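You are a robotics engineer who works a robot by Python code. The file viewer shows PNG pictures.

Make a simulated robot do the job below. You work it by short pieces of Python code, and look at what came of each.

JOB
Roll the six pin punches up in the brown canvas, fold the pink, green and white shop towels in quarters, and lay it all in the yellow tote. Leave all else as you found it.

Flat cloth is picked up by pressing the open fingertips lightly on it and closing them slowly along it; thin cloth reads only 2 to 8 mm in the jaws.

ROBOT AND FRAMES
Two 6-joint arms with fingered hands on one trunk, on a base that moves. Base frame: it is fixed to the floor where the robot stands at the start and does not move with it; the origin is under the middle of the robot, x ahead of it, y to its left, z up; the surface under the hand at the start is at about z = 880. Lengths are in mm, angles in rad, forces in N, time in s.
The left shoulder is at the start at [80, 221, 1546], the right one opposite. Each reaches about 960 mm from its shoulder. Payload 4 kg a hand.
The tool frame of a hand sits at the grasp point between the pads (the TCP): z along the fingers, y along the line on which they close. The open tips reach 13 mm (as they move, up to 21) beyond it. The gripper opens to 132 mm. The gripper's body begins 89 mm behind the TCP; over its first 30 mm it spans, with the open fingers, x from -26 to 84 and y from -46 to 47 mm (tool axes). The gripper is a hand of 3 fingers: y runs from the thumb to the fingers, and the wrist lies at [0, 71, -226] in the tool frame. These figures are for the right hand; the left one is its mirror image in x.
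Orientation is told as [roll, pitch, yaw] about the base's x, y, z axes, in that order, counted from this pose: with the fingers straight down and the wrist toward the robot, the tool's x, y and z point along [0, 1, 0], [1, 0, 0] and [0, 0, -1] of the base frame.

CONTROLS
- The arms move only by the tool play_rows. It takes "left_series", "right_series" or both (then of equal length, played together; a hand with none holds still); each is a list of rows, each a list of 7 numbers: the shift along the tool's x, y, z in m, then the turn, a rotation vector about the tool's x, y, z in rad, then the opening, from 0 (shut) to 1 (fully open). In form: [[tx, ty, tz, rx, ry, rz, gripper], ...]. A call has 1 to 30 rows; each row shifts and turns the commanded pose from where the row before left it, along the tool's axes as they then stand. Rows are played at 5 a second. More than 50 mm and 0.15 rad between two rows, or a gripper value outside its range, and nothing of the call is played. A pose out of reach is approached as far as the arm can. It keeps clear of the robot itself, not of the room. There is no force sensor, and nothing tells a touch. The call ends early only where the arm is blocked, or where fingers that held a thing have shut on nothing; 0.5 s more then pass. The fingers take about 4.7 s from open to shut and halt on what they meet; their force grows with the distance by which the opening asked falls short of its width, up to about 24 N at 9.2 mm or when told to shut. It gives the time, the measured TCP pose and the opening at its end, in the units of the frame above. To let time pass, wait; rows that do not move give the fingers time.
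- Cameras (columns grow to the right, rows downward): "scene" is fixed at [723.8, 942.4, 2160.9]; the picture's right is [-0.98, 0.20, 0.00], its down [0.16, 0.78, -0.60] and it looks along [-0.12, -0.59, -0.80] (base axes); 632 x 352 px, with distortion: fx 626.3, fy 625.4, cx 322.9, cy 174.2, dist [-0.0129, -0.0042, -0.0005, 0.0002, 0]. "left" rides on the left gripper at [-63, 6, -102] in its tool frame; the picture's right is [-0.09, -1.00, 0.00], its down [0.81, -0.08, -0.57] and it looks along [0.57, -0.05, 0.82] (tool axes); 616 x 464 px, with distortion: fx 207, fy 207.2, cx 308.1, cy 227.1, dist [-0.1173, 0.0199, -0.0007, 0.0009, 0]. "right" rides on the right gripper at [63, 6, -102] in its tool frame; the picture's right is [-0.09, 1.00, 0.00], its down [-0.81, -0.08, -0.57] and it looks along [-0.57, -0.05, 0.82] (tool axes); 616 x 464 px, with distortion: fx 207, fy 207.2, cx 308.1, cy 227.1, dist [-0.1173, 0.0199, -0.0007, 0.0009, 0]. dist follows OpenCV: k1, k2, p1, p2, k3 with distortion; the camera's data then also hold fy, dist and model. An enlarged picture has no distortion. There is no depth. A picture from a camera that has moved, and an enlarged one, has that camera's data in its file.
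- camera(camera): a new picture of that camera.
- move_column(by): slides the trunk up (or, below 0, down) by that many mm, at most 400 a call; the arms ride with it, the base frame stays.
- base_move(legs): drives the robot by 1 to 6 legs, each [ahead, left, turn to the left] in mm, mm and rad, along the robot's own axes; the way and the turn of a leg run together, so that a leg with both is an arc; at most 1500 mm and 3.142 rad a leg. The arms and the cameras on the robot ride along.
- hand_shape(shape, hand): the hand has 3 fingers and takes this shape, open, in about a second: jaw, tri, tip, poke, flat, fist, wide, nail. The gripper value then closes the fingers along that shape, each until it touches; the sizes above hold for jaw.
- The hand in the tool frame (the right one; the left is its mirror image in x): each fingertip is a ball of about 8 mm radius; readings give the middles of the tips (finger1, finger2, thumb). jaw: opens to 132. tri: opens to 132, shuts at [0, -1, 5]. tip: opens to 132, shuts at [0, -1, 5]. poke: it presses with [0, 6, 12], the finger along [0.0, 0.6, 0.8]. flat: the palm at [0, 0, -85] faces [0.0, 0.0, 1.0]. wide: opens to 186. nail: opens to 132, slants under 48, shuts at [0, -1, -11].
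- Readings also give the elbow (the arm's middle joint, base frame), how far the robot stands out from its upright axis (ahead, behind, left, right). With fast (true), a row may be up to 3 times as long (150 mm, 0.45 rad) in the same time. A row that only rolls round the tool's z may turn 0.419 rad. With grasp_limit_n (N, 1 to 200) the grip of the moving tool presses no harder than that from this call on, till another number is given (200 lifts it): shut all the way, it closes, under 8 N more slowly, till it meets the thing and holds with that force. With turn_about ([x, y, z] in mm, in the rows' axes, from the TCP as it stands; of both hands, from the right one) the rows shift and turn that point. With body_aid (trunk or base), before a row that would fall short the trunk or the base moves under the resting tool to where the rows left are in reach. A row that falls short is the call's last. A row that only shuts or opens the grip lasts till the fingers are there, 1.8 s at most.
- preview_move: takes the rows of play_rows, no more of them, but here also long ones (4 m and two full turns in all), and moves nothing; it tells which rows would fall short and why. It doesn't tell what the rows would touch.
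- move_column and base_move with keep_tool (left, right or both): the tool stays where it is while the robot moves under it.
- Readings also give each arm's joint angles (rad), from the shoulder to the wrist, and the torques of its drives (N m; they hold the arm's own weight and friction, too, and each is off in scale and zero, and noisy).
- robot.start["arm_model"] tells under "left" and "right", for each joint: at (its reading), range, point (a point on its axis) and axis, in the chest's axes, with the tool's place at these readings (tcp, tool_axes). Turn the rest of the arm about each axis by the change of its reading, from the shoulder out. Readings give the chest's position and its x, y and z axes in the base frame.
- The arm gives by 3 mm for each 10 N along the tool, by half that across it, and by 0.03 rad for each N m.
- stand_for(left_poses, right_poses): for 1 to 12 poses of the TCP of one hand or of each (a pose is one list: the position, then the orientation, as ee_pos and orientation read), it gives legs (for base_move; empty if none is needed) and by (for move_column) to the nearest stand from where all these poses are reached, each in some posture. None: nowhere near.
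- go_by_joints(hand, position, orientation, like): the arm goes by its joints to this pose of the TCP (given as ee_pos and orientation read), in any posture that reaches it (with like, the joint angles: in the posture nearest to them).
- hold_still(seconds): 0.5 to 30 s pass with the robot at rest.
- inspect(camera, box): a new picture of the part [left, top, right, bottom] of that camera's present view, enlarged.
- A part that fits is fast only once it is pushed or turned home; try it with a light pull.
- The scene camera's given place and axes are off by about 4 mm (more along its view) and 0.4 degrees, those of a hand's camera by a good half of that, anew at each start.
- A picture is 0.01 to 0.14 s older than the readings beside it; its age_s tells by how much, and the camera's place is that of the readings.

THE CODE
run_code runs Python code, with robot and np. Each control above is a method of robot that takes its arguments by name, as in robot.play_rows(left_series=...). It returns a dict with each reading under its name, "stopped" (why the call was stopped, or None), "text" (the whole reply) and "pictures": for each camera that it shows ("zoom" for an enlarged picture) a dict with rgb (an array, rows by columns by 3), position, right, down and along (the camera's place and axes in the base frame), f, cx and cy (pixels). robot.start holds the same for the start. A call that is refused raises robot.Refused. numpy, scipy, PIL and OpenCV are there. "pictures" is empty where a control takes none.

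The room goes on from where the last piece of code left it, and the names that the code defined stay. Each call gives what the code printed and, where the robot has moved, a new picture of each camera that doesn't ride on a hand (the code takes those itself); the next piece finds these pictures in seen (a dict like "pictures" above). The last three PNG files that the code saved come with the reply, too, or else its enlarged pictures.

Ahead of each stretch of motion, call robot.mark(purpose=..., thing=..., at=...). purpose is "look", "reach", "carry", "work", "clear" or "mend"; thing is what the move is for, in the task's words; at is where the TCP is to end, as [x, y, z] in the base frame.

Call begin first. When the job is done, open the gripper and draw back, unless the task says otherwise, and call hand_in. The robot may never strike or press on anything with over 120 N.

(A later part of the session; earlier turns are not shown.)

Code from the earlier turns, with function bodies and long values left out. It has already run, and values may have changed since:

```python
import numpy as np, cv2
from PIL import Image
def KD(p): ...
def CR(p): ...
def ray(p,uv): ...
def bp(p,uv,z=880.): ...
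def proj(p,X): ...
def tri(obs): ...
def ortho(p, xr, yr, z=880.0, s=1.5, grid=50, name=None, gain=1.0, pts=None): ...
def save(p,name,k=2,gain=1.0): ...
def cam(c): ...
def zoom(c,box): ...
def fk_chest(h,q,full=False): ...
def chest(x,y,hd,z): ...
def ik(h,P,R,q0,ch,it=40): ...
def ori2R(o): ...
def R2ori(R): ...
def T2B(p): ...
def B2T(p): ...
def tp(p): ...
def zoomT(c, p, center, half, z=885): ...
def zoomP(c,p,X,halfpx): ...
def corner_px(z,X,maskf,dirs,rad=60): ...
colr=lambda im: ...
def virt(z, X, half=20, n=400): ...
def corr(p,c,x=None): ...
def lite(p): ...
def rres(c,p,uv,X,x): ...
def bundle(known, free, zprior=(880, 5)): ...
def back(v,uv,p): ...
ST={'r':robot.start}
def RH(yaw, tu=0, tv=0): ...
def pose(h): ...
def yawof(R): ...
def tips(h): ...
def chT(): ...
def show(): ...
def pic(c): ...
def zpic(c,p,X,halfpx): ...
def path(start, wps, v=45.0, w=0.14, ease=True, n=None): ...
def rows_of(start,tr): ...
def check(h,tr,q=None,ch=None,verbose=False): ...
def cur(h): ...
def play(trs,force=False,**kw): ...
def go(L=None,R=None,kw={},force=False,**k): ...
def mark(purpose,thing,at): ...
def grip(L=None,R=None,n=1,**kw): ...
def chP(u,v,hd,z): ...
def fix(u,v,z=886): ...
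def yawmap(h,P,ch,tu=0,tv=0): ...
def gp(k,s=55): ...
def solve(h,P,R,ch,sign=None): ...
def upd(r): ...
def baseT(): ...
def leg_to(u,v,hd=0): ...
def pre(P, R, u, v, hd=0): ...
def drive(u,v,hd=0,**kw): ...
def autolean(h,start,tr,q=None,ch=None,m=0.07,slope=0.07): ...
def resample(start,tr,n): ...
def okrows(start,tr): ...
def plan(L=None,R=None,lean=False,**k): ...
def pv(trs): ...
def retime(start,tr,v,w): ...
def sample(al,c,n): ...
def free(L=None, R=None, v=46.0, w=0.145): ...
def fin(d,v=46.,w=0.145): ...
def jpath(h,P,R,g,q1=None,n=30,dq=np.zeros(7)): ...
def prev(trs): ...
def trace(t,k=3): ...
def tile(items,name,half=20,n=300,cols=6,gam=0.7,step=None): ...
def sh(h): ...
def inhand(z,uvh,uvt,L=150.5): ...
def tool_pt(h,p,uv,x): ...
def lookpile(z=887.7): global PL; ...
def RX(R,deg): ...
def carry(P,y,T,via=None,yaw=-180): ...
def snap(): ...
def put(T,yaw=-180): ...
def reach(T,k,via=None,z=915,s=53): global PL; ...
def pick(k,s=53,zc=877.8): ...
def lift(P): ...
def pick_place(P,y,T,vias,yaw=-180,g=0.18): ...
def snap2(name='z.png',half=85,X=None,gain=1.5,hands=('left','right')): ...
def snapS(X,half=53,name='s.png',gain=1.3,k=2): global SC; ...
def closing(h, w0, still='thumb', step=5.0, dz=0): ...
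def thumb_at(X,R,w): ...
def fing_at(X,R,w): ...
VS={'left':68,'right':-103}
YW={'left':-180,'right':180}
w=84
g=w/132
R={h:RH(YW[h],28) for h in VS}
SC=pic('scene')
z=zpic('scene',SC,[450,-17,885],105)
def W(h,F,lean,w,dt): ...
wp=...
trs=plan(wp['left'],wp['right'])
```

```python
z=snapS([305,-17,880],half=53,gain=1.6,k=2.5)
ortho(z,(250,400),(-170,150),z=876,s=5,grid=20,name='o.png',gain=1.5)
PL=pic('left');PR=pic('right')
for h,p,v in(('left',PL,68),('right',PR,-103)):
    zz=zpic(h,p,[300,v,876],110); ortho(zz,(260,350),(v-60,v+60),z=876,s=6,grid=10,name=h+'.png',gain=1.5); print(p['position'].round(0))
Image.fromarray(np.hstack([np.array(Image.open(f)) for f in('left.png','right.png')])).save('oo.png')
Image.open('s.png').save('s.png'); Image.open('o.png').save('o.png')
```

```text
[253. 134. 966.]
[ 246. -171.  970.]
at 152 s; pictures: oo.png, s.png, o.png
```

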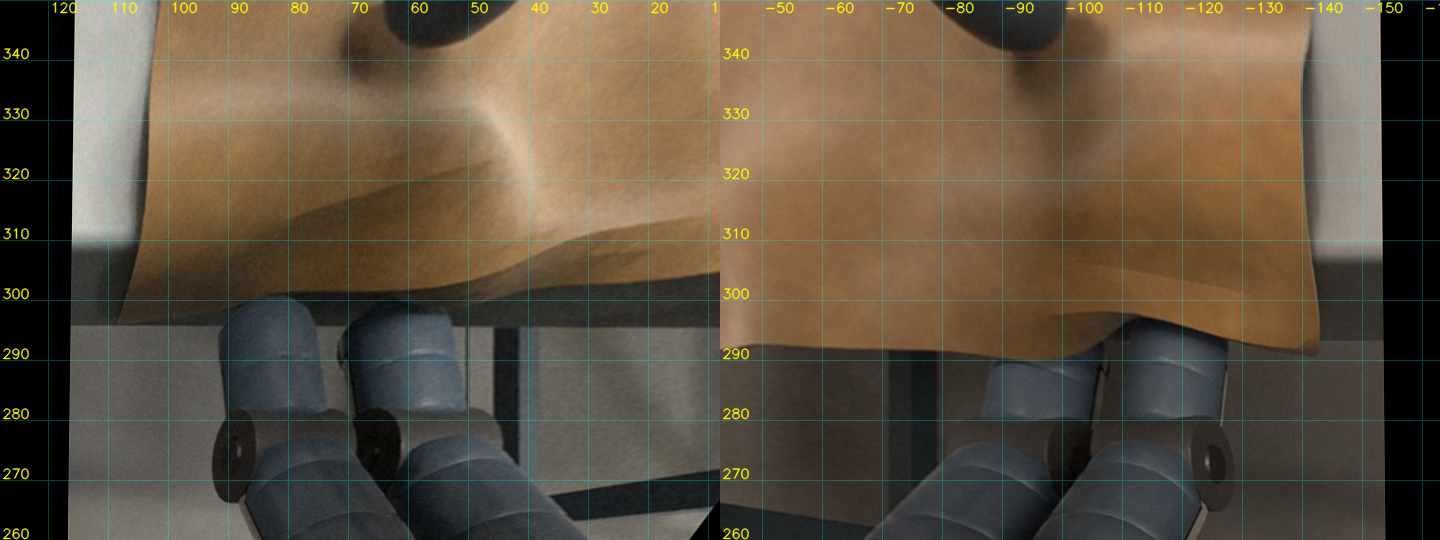

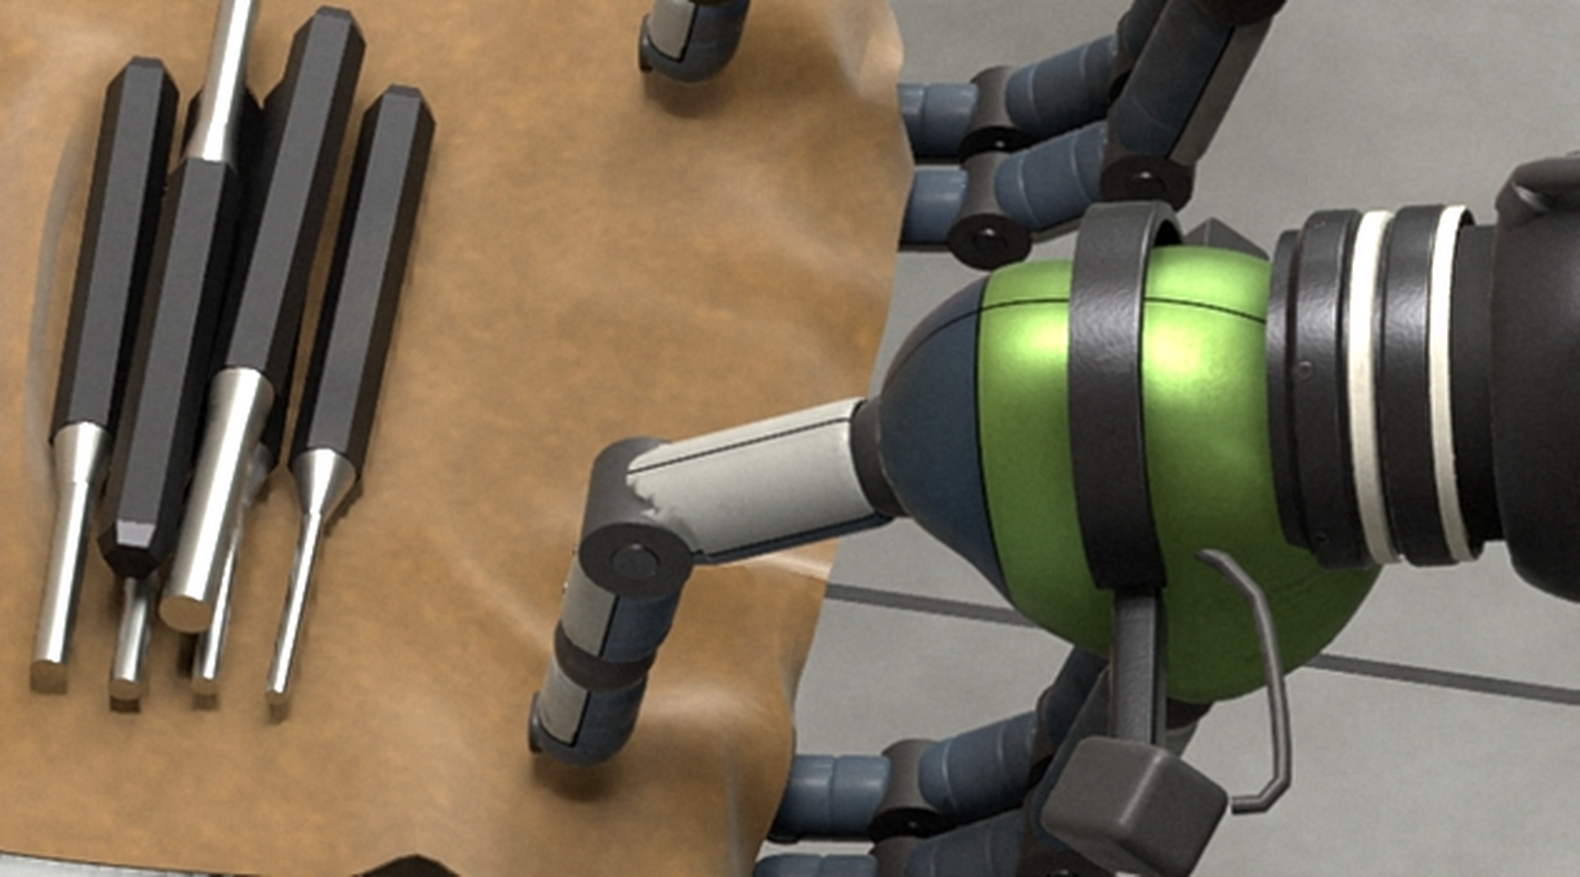

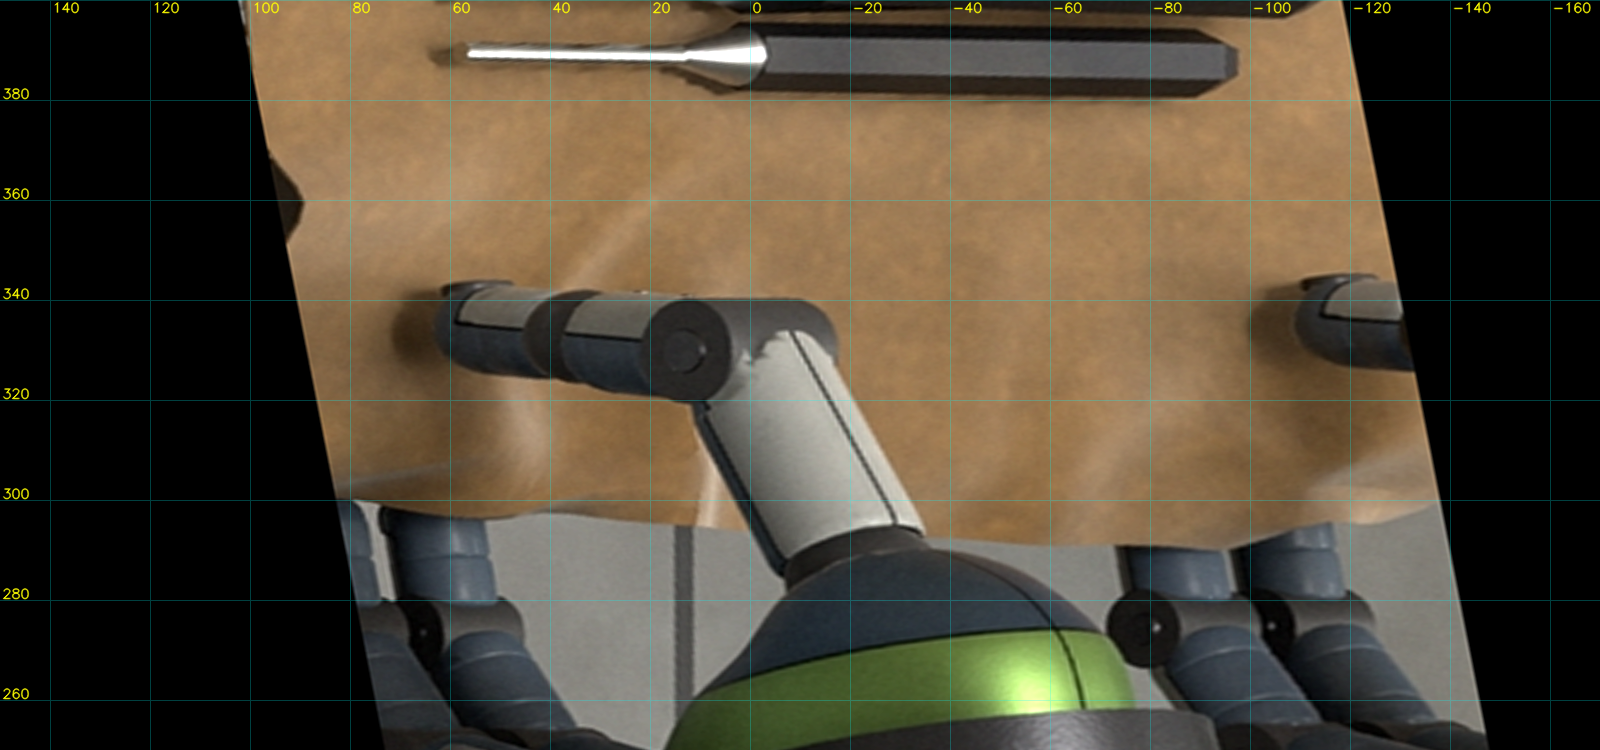

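```python
mark('mend','brown canvas',[323,68,872])
go(*[[W(h,(290,856),38,45,2.5),W(h,(295,849),40,55,2.5)] for h in VS]); print(tips('left').round(1),tips('right').round(1))
z=snapS([305,-17,880],half=60,gain=1.6,k=2.5)
ortho(z,(250,400),(-170,150),z=876,s=5,grid=20,name='o.png',gain=1.5)
snap2(half=130,gain=1.3)
```

```text
[[295.7  80.7 848.3]
 [296.4  56.1 848.6]
 [349.6  68.2 894.6]] [[ 295.6 -114.5  848.2]
 [ 295.8  -90.3  848.6]
 [ 349.  -101.9  895.1]]
at 154 s; pictures: scene, s.png, o.png, z.png
```

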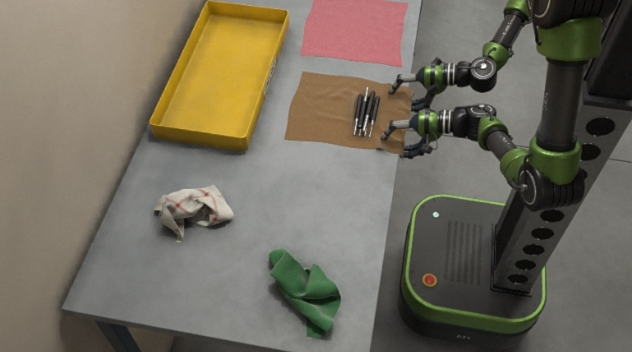

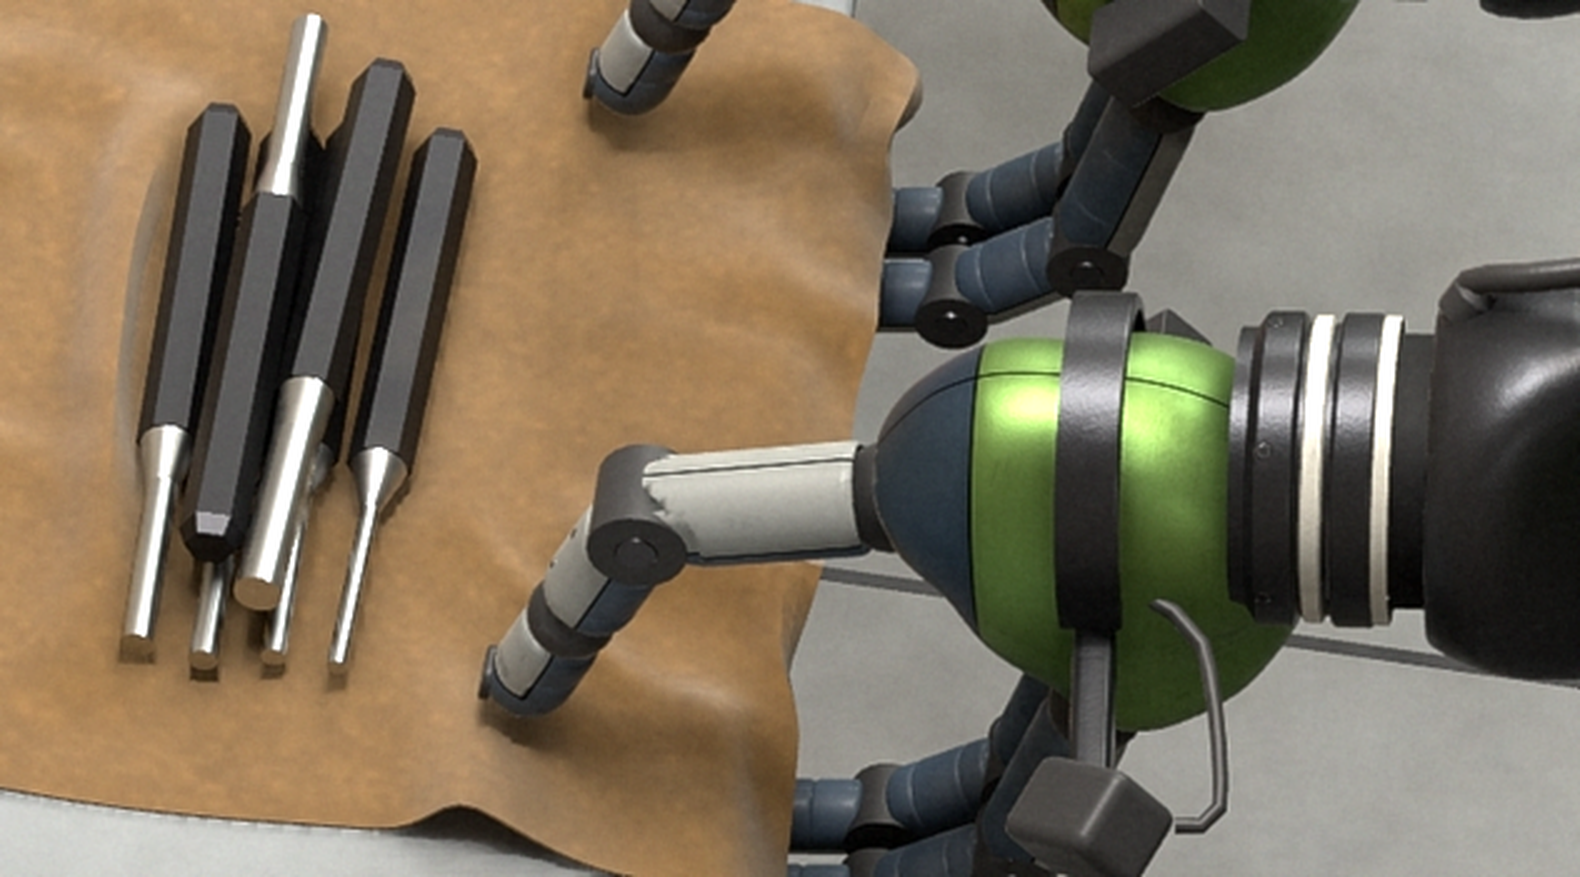

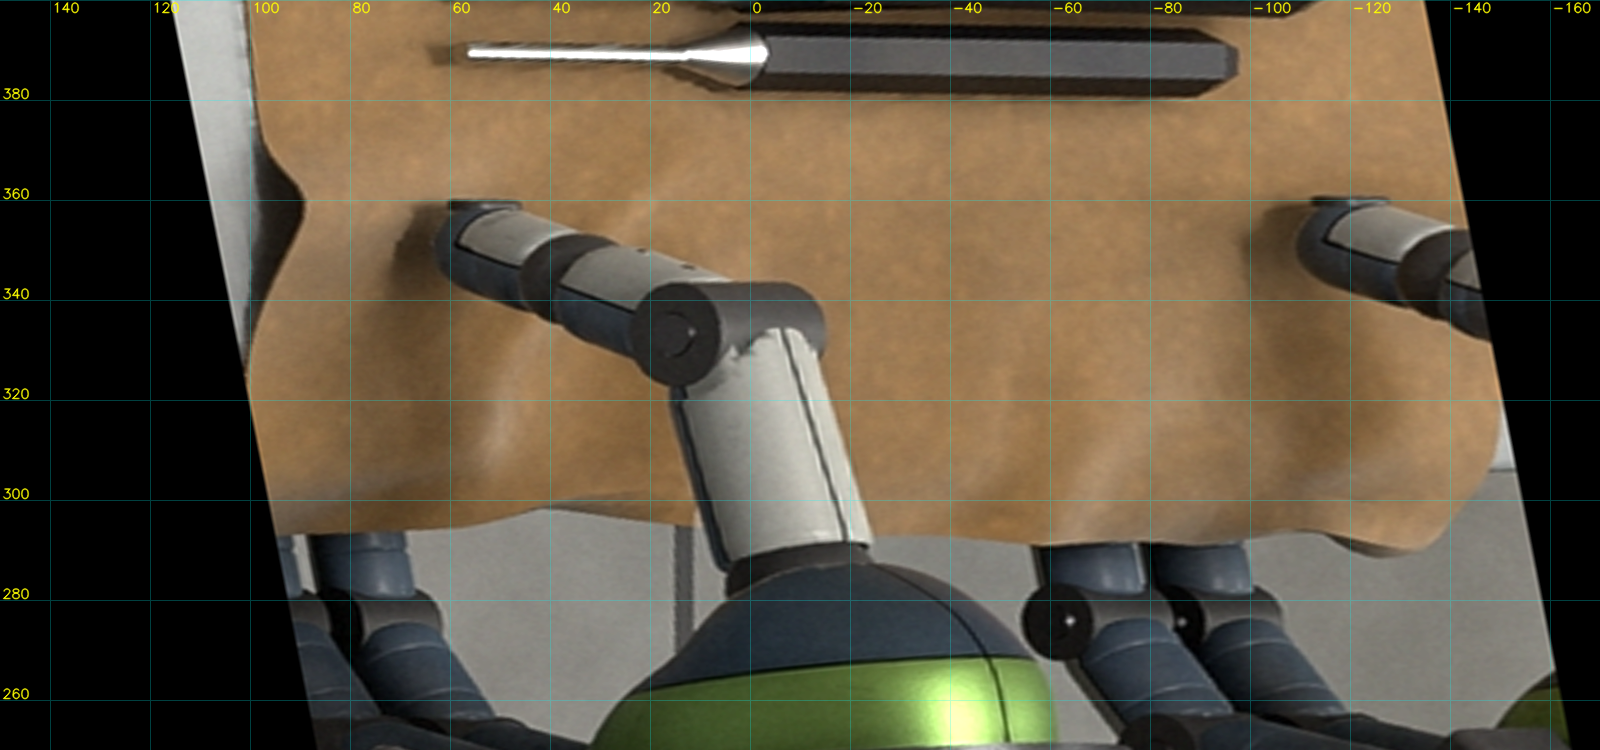

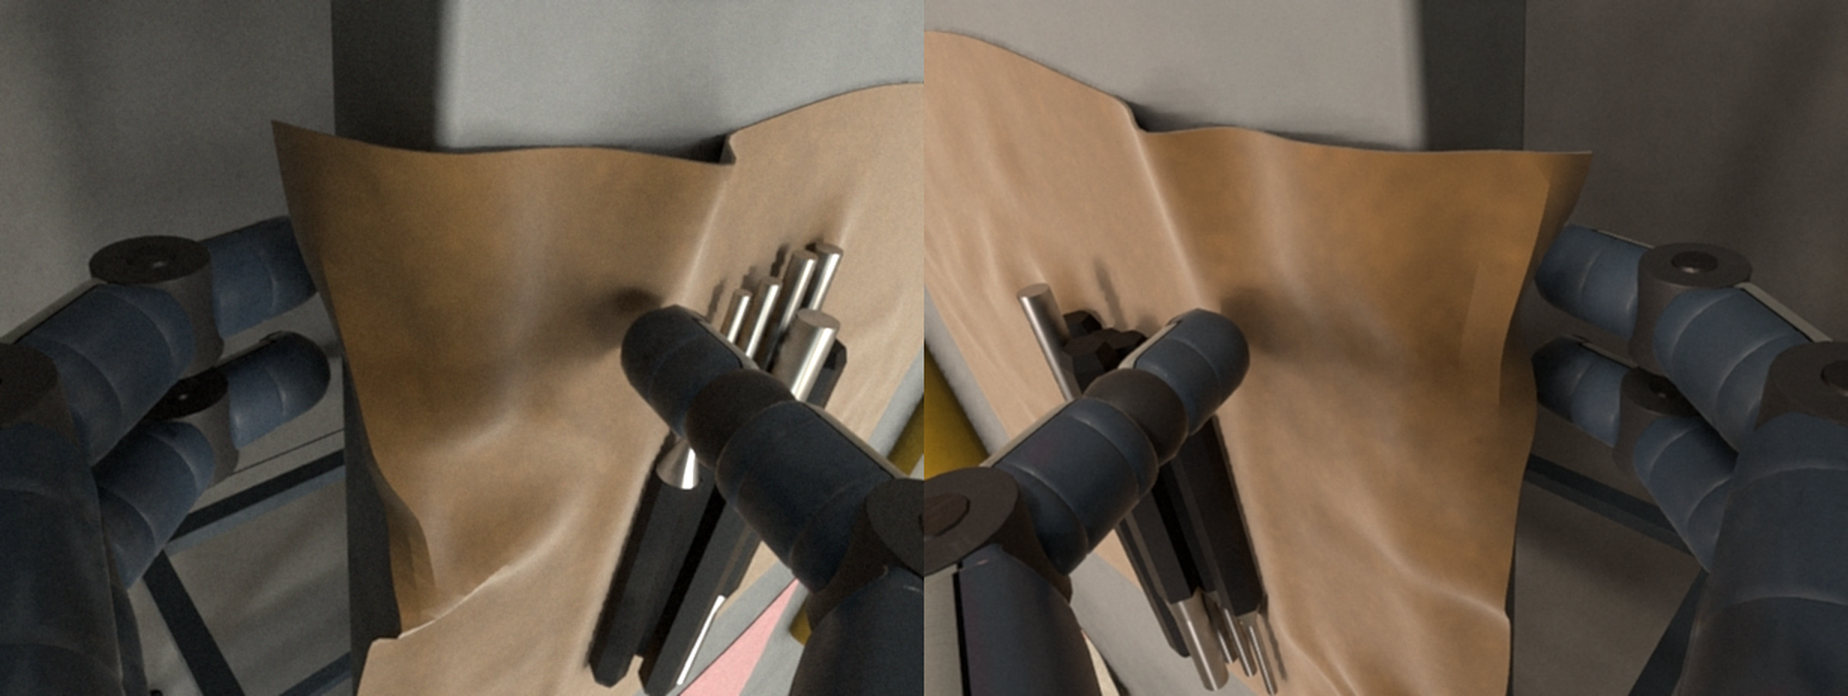

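```python
mark('reach','brown canvas',[312,68,897])
go(*[[W(h,(297.7,862),38,46,2.5),W(h,(298,877),35,37,2.5),W(h,(300,890),30,28,2.5)] for h in VS]); print(tips('left').round(1),tips('right').round(1))
z=snapS([305,-17,880],half=60,gain=1.6,k=2.5)
snap2(half=110,gain=1.3)
```

```text
[[303.3  79.6 891. ]
 [302.9  56.2 890.4]
 [335.6  67.5 911.6]] [[ 303.1 -114.9  891.7]
 [ 302.5  -90.5  891.5]
 [ 335.3 -103.2  912.4]]
at 156 s; pictures: scene, s.png, z.png
```

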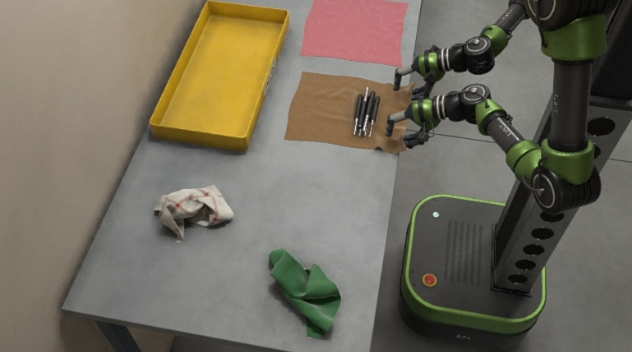

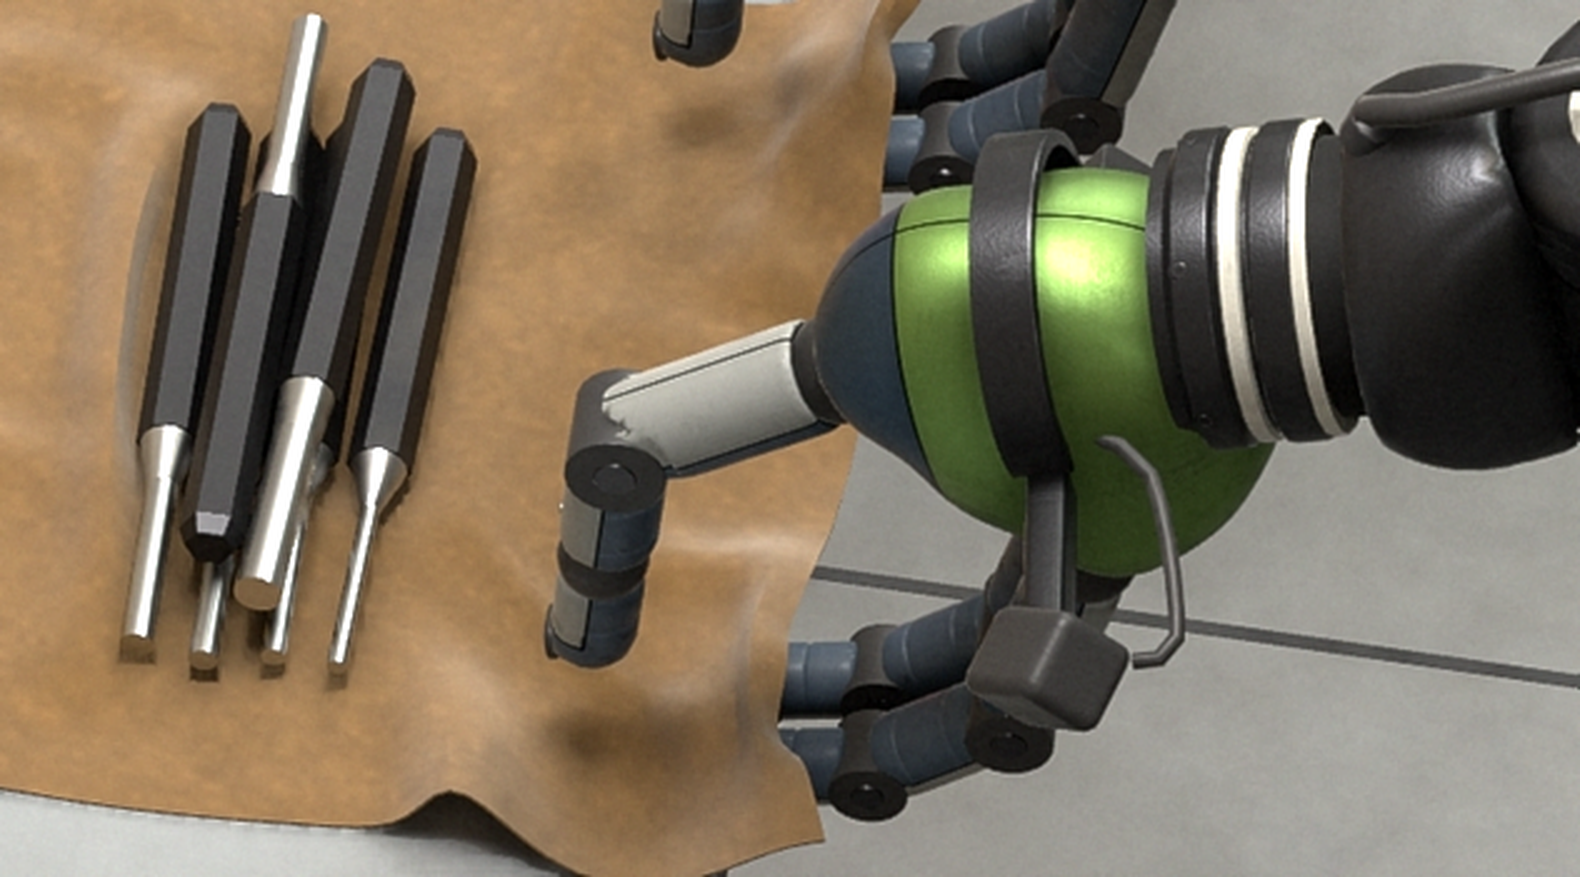

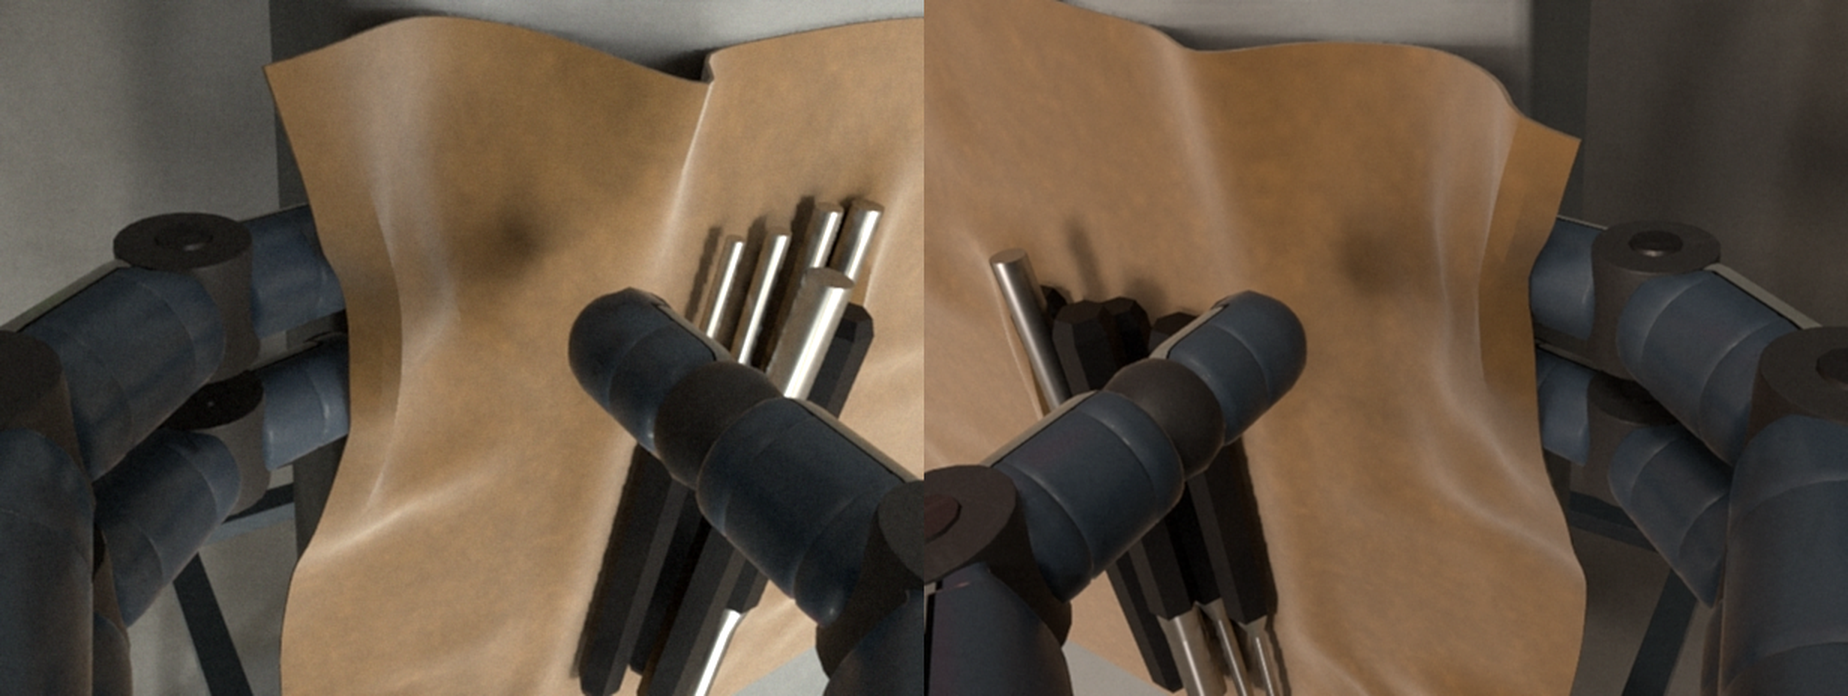

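```python
go(*[[W(h,(309,891.5),36,22,2)] for h in VS]); snap2('z0.png',half=110,gain=1.3)
play({h:closing(h,22,None) for h in VS} if False else {h:[(fing_at([309,VS[h],891.5],RH(YW[h],36),ww),RH(YW[h],36),gg/132) for ww,gg in((16.5,16.5),(11,0),(5,0),(0,0),(-4,0),(-4,0))] for h in VS})
sh('left'); sh('right'); print(ST['r']['left_fingertips'],ST['r']['right_fingertips'])
snap2(half=110,gain=1.3)
```

```text
left [311.6  67.6 898.5] cmd z 899.2 w 0.0 tips z [892.3 892.6 897.3] tq -2.8 6.19 
right [ 311.9 -102.6  898.7] cmd z 899.2 w 0.0 tips z [890.6 890.8 897.8] tq -3.33 7.34 
[[-11.6, 3.3, 5.3], [11.9, 3.2, 5.0], [-1.1, -4.2, 4.5]] [[11.6, 5.3, 6.2], [-11.9, 5.5, 5.7], [-0.2, -5.3, 5.0]]
at 160 s; pictures: scene, z0.png, z.png
```

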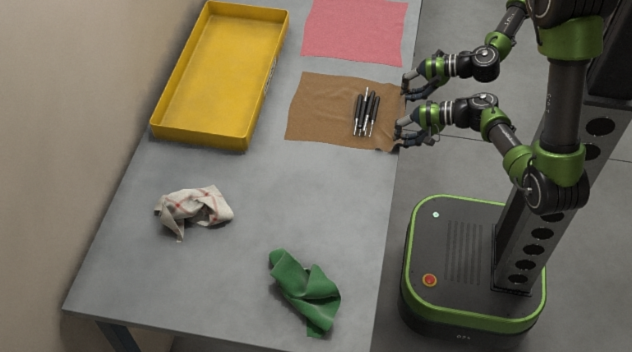

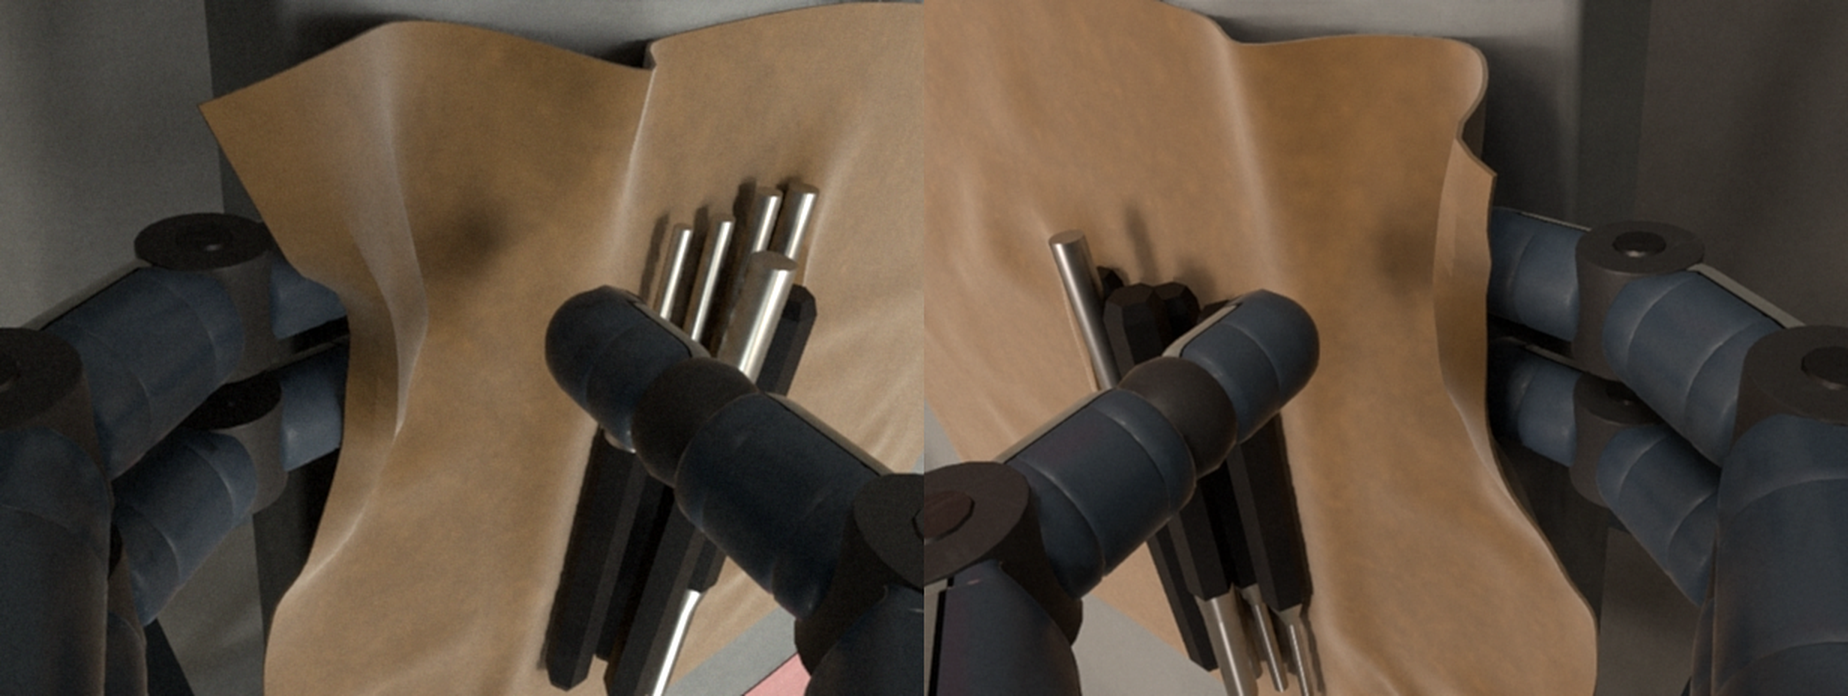

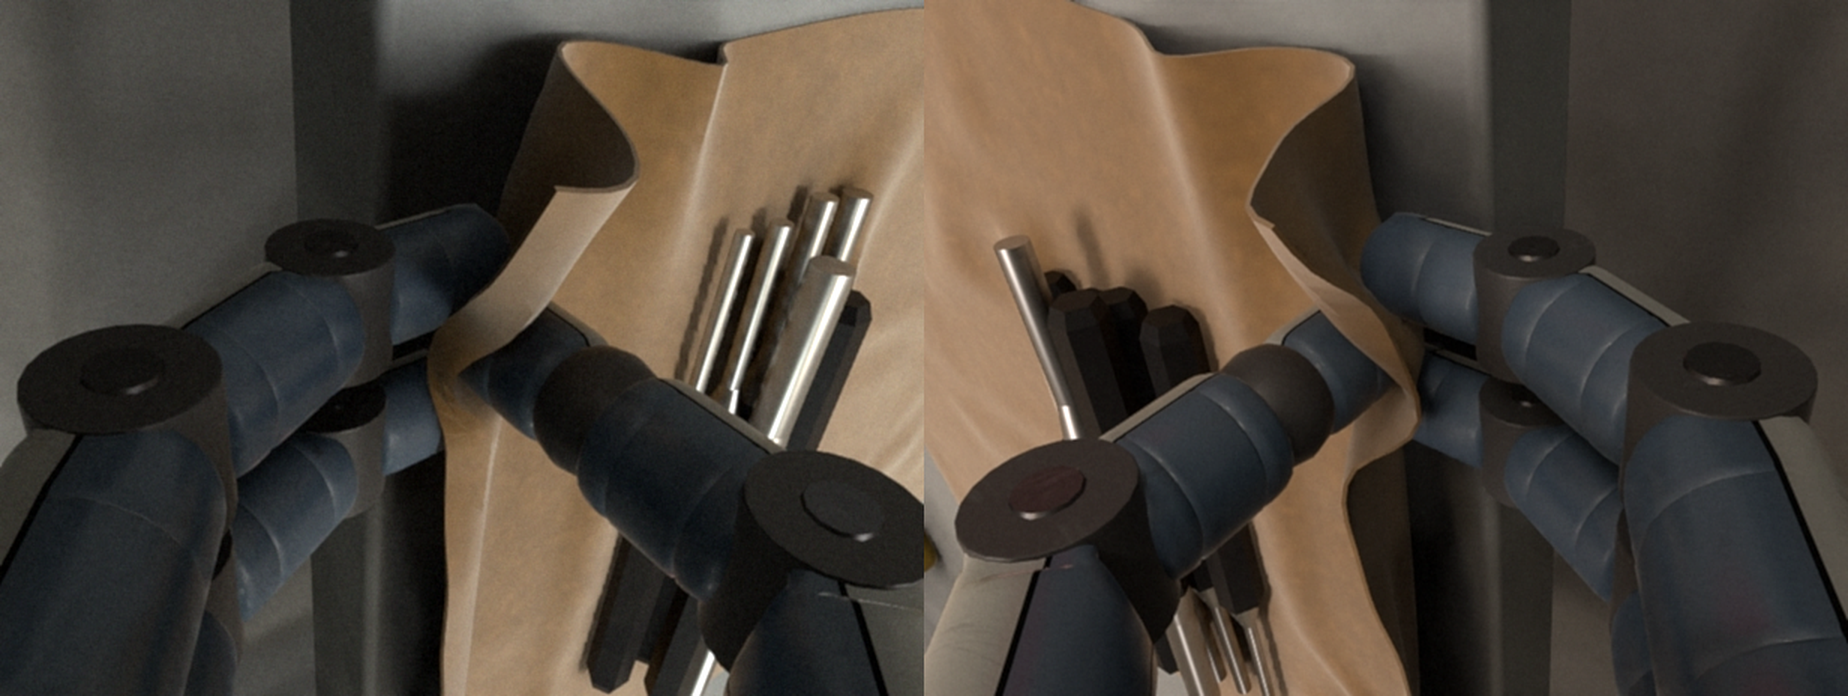

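```python
def PP(h,u,z,lean,g=0,dt=None,v=None,yaw=None):
    Rr=RH(YW[h] if yaw is None else yaw,lean); P=np.array([u,VS[h] if v is None else v,z])-Rr@[0,0,5]
    return (P,Rr,g) if dt is None else (P,Rr,g,-dt)
wp={h:[PP(h,322,922,28,dt=2.5),PP(h,345,949,14,dt=2.5),PP(h,381,957,0,dt=2.5),PP(h,410,946,-14,dt=2.5),PP(h,428,930,-25,dt=2.5)] for h in VS}
trs=plan(wp['left'],wp['right']); mark('work','brown canvas',PP('left',438,918,-30)[0])
if prev(trs):
    play(trs); sh('left'); sh('right')
    snap2(half=130,gain=1.3); z=snapS([410,-17,890],half=60,gain=1.4,k=2.5)
```

```text
left [431.1  68.  934.6] cmd z 934.5 w 0.0 tips z [930.5 932.  928.7] tq 9.62 6.79 
right [ 431.3 -102.5  933.4] cmd z 934.5 w 0.0 tips z [929.8 930.3 927.7] tq 10.47 6.33
at 164 s; pictures: scene, z.png, s.png
```

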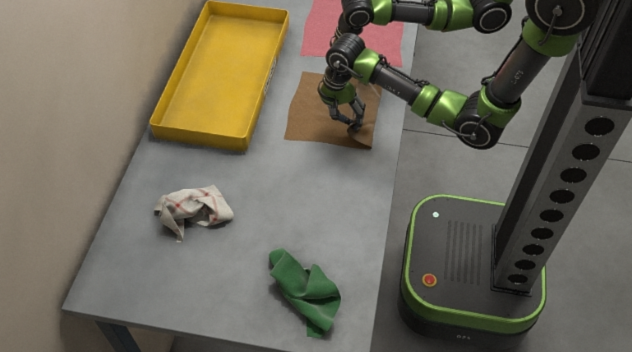

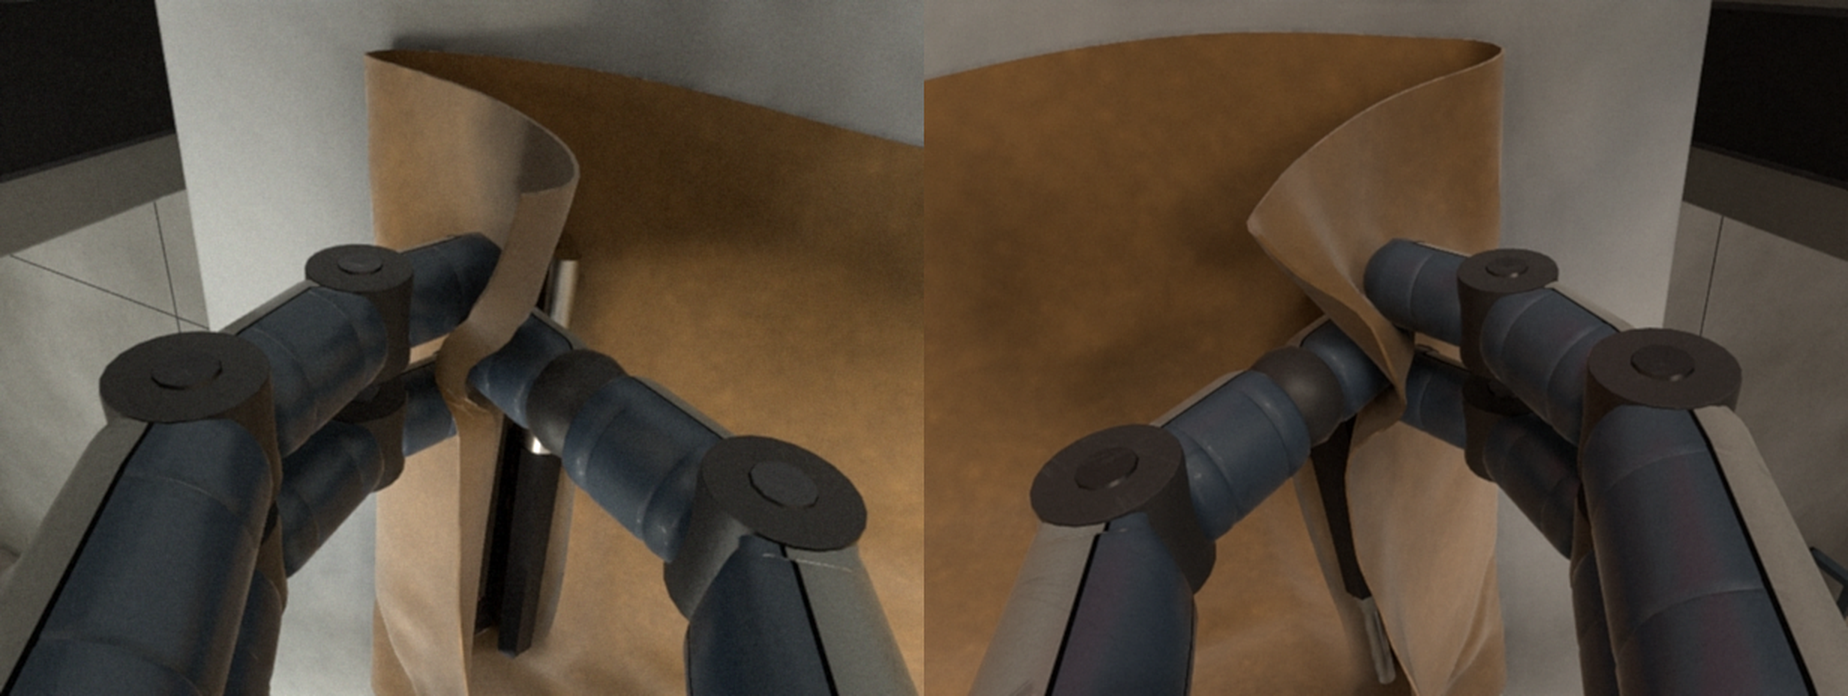

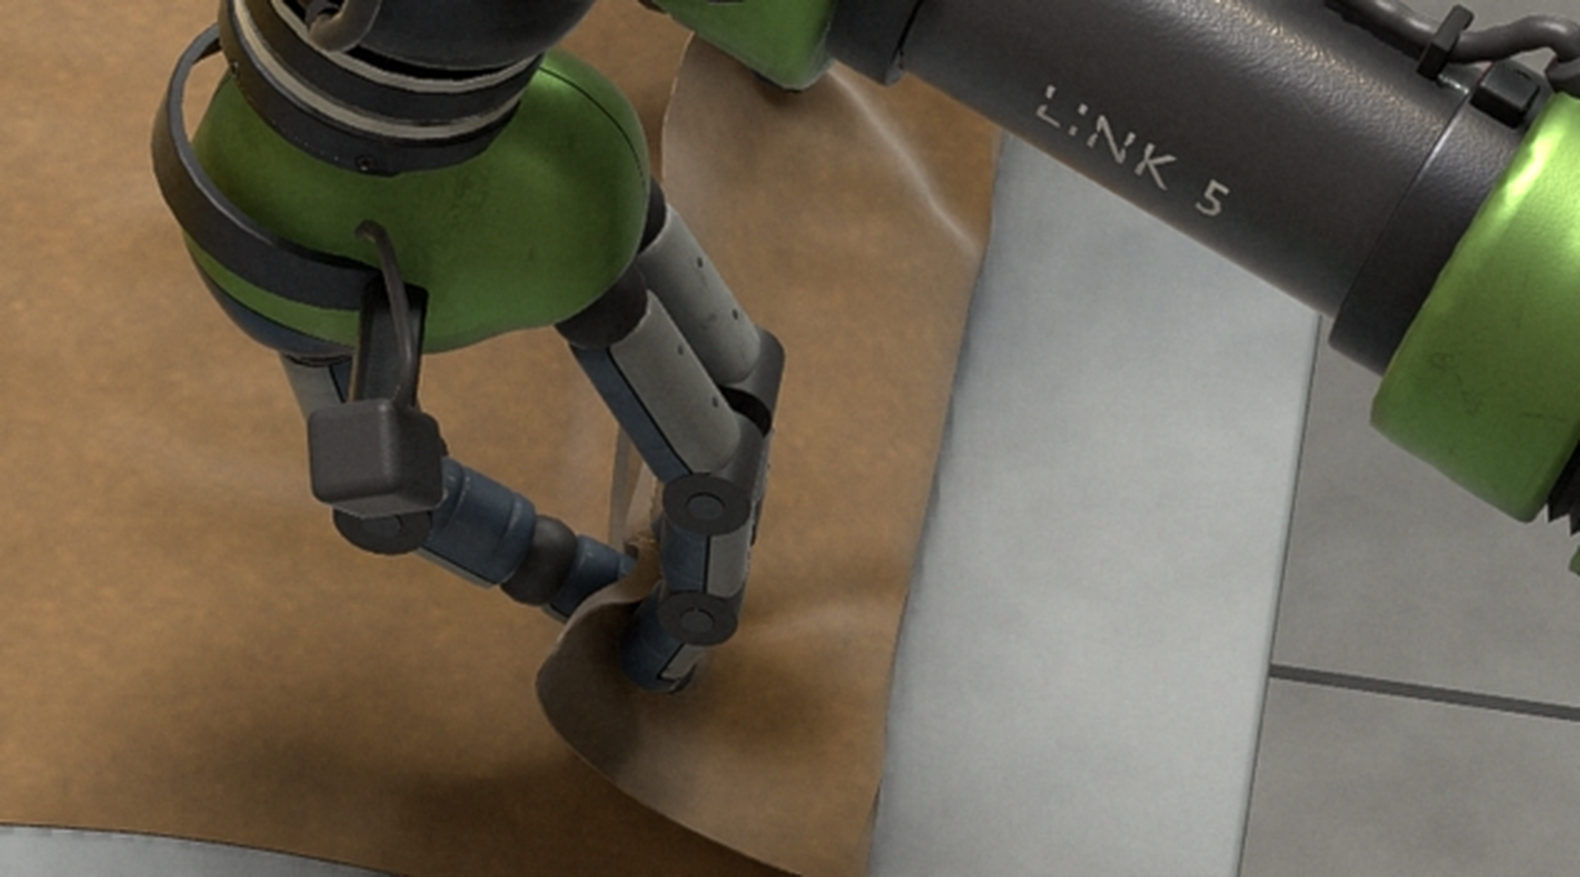

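```python
for uv in [(1000,140),(940,450),(870,870)]: print(bp(z,np.array(uv)/2.5,893).round(0))
PL=pic('left');PR=pic('right')
ortho(PL,(340,500),(-120,140),z=893,s=3.5,grid=20,name='left.png',gain=1.5); ortho(PR,(340,500),(-170,90),z=893,s=3.5,grid=20,name='right.png',gain=1.5)
Image.fromarray(np.hstack([np.array(Image.open(f)) for f in('left.png','right.png')])).save('oo.png')
```

```text
[ 379. -110.  893.]
[379. -19. 893.]
[377.  97. 893.]
at 164 s; pictures: left.png, right.png, oo.png
```

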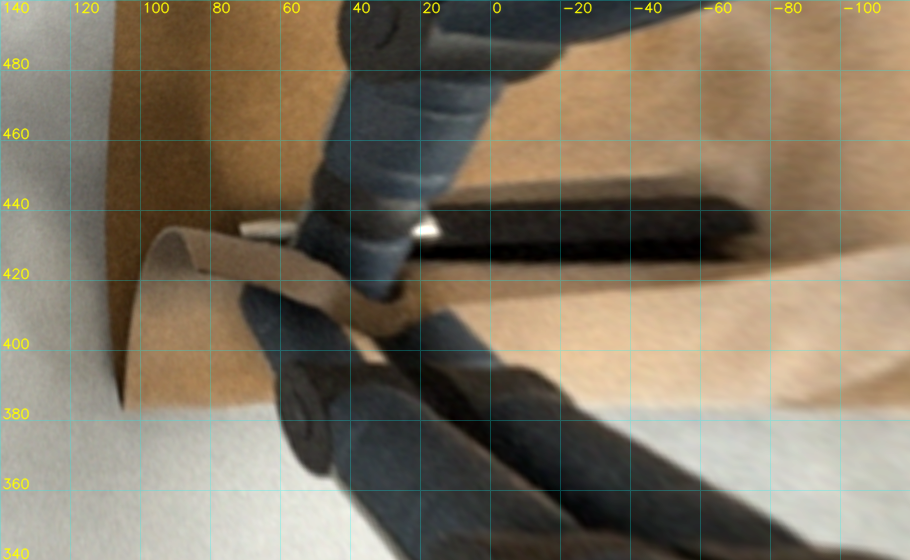

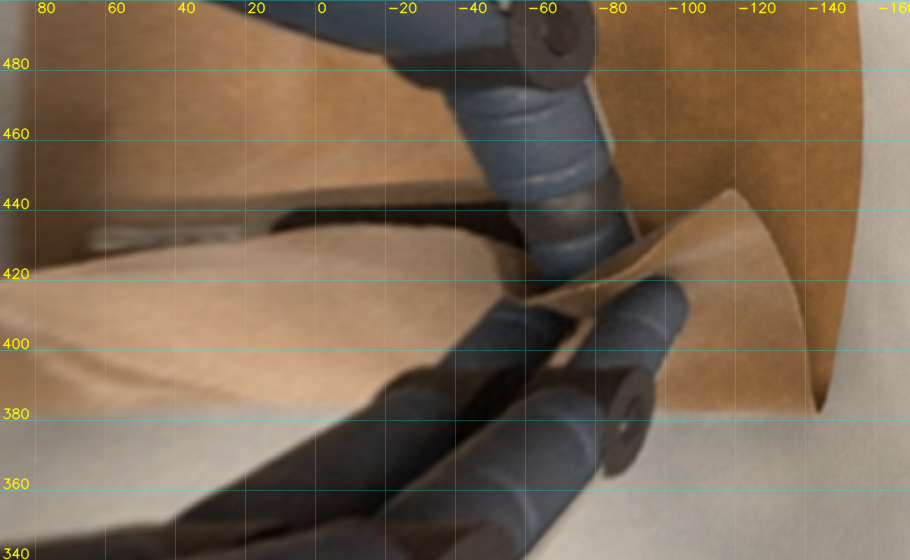

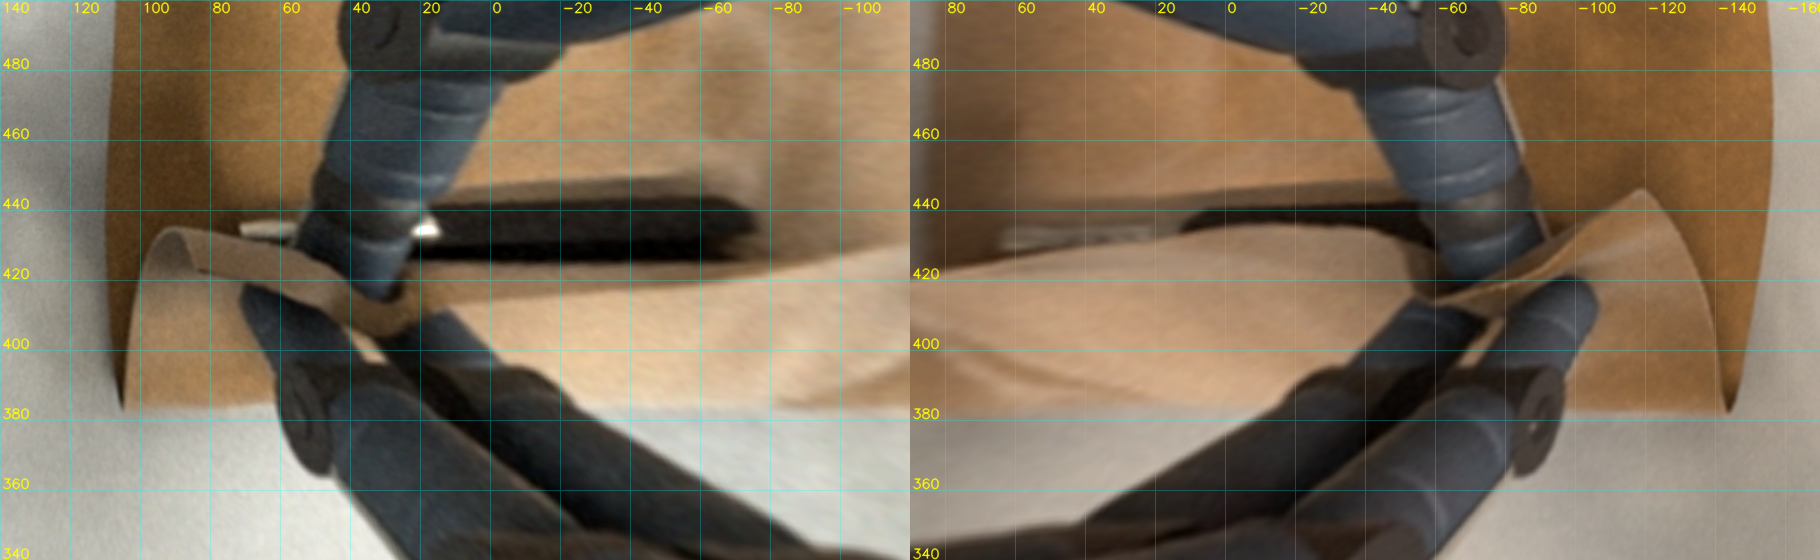

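```python
go(*[[PP(h,436,917,-33,dt=3)] for h in VS])
mark('clear','brown canvas',[460,68,915])
go(*[[W(h,(434,920),-28,12,2),W(h,(438,919),-15,34,4)] for h in VS]); print(tips('left').round(0))
snap2(half=130,gain=1.3); z=snapS([410,0,890],half=60,gain=1.4,k=2.5)
```

```text
[[439.  80. 918.]
 [438.  56. 917.]
 [488.  68. 906.]]
at 168 s; pictures: scene, z.png, s.png
```

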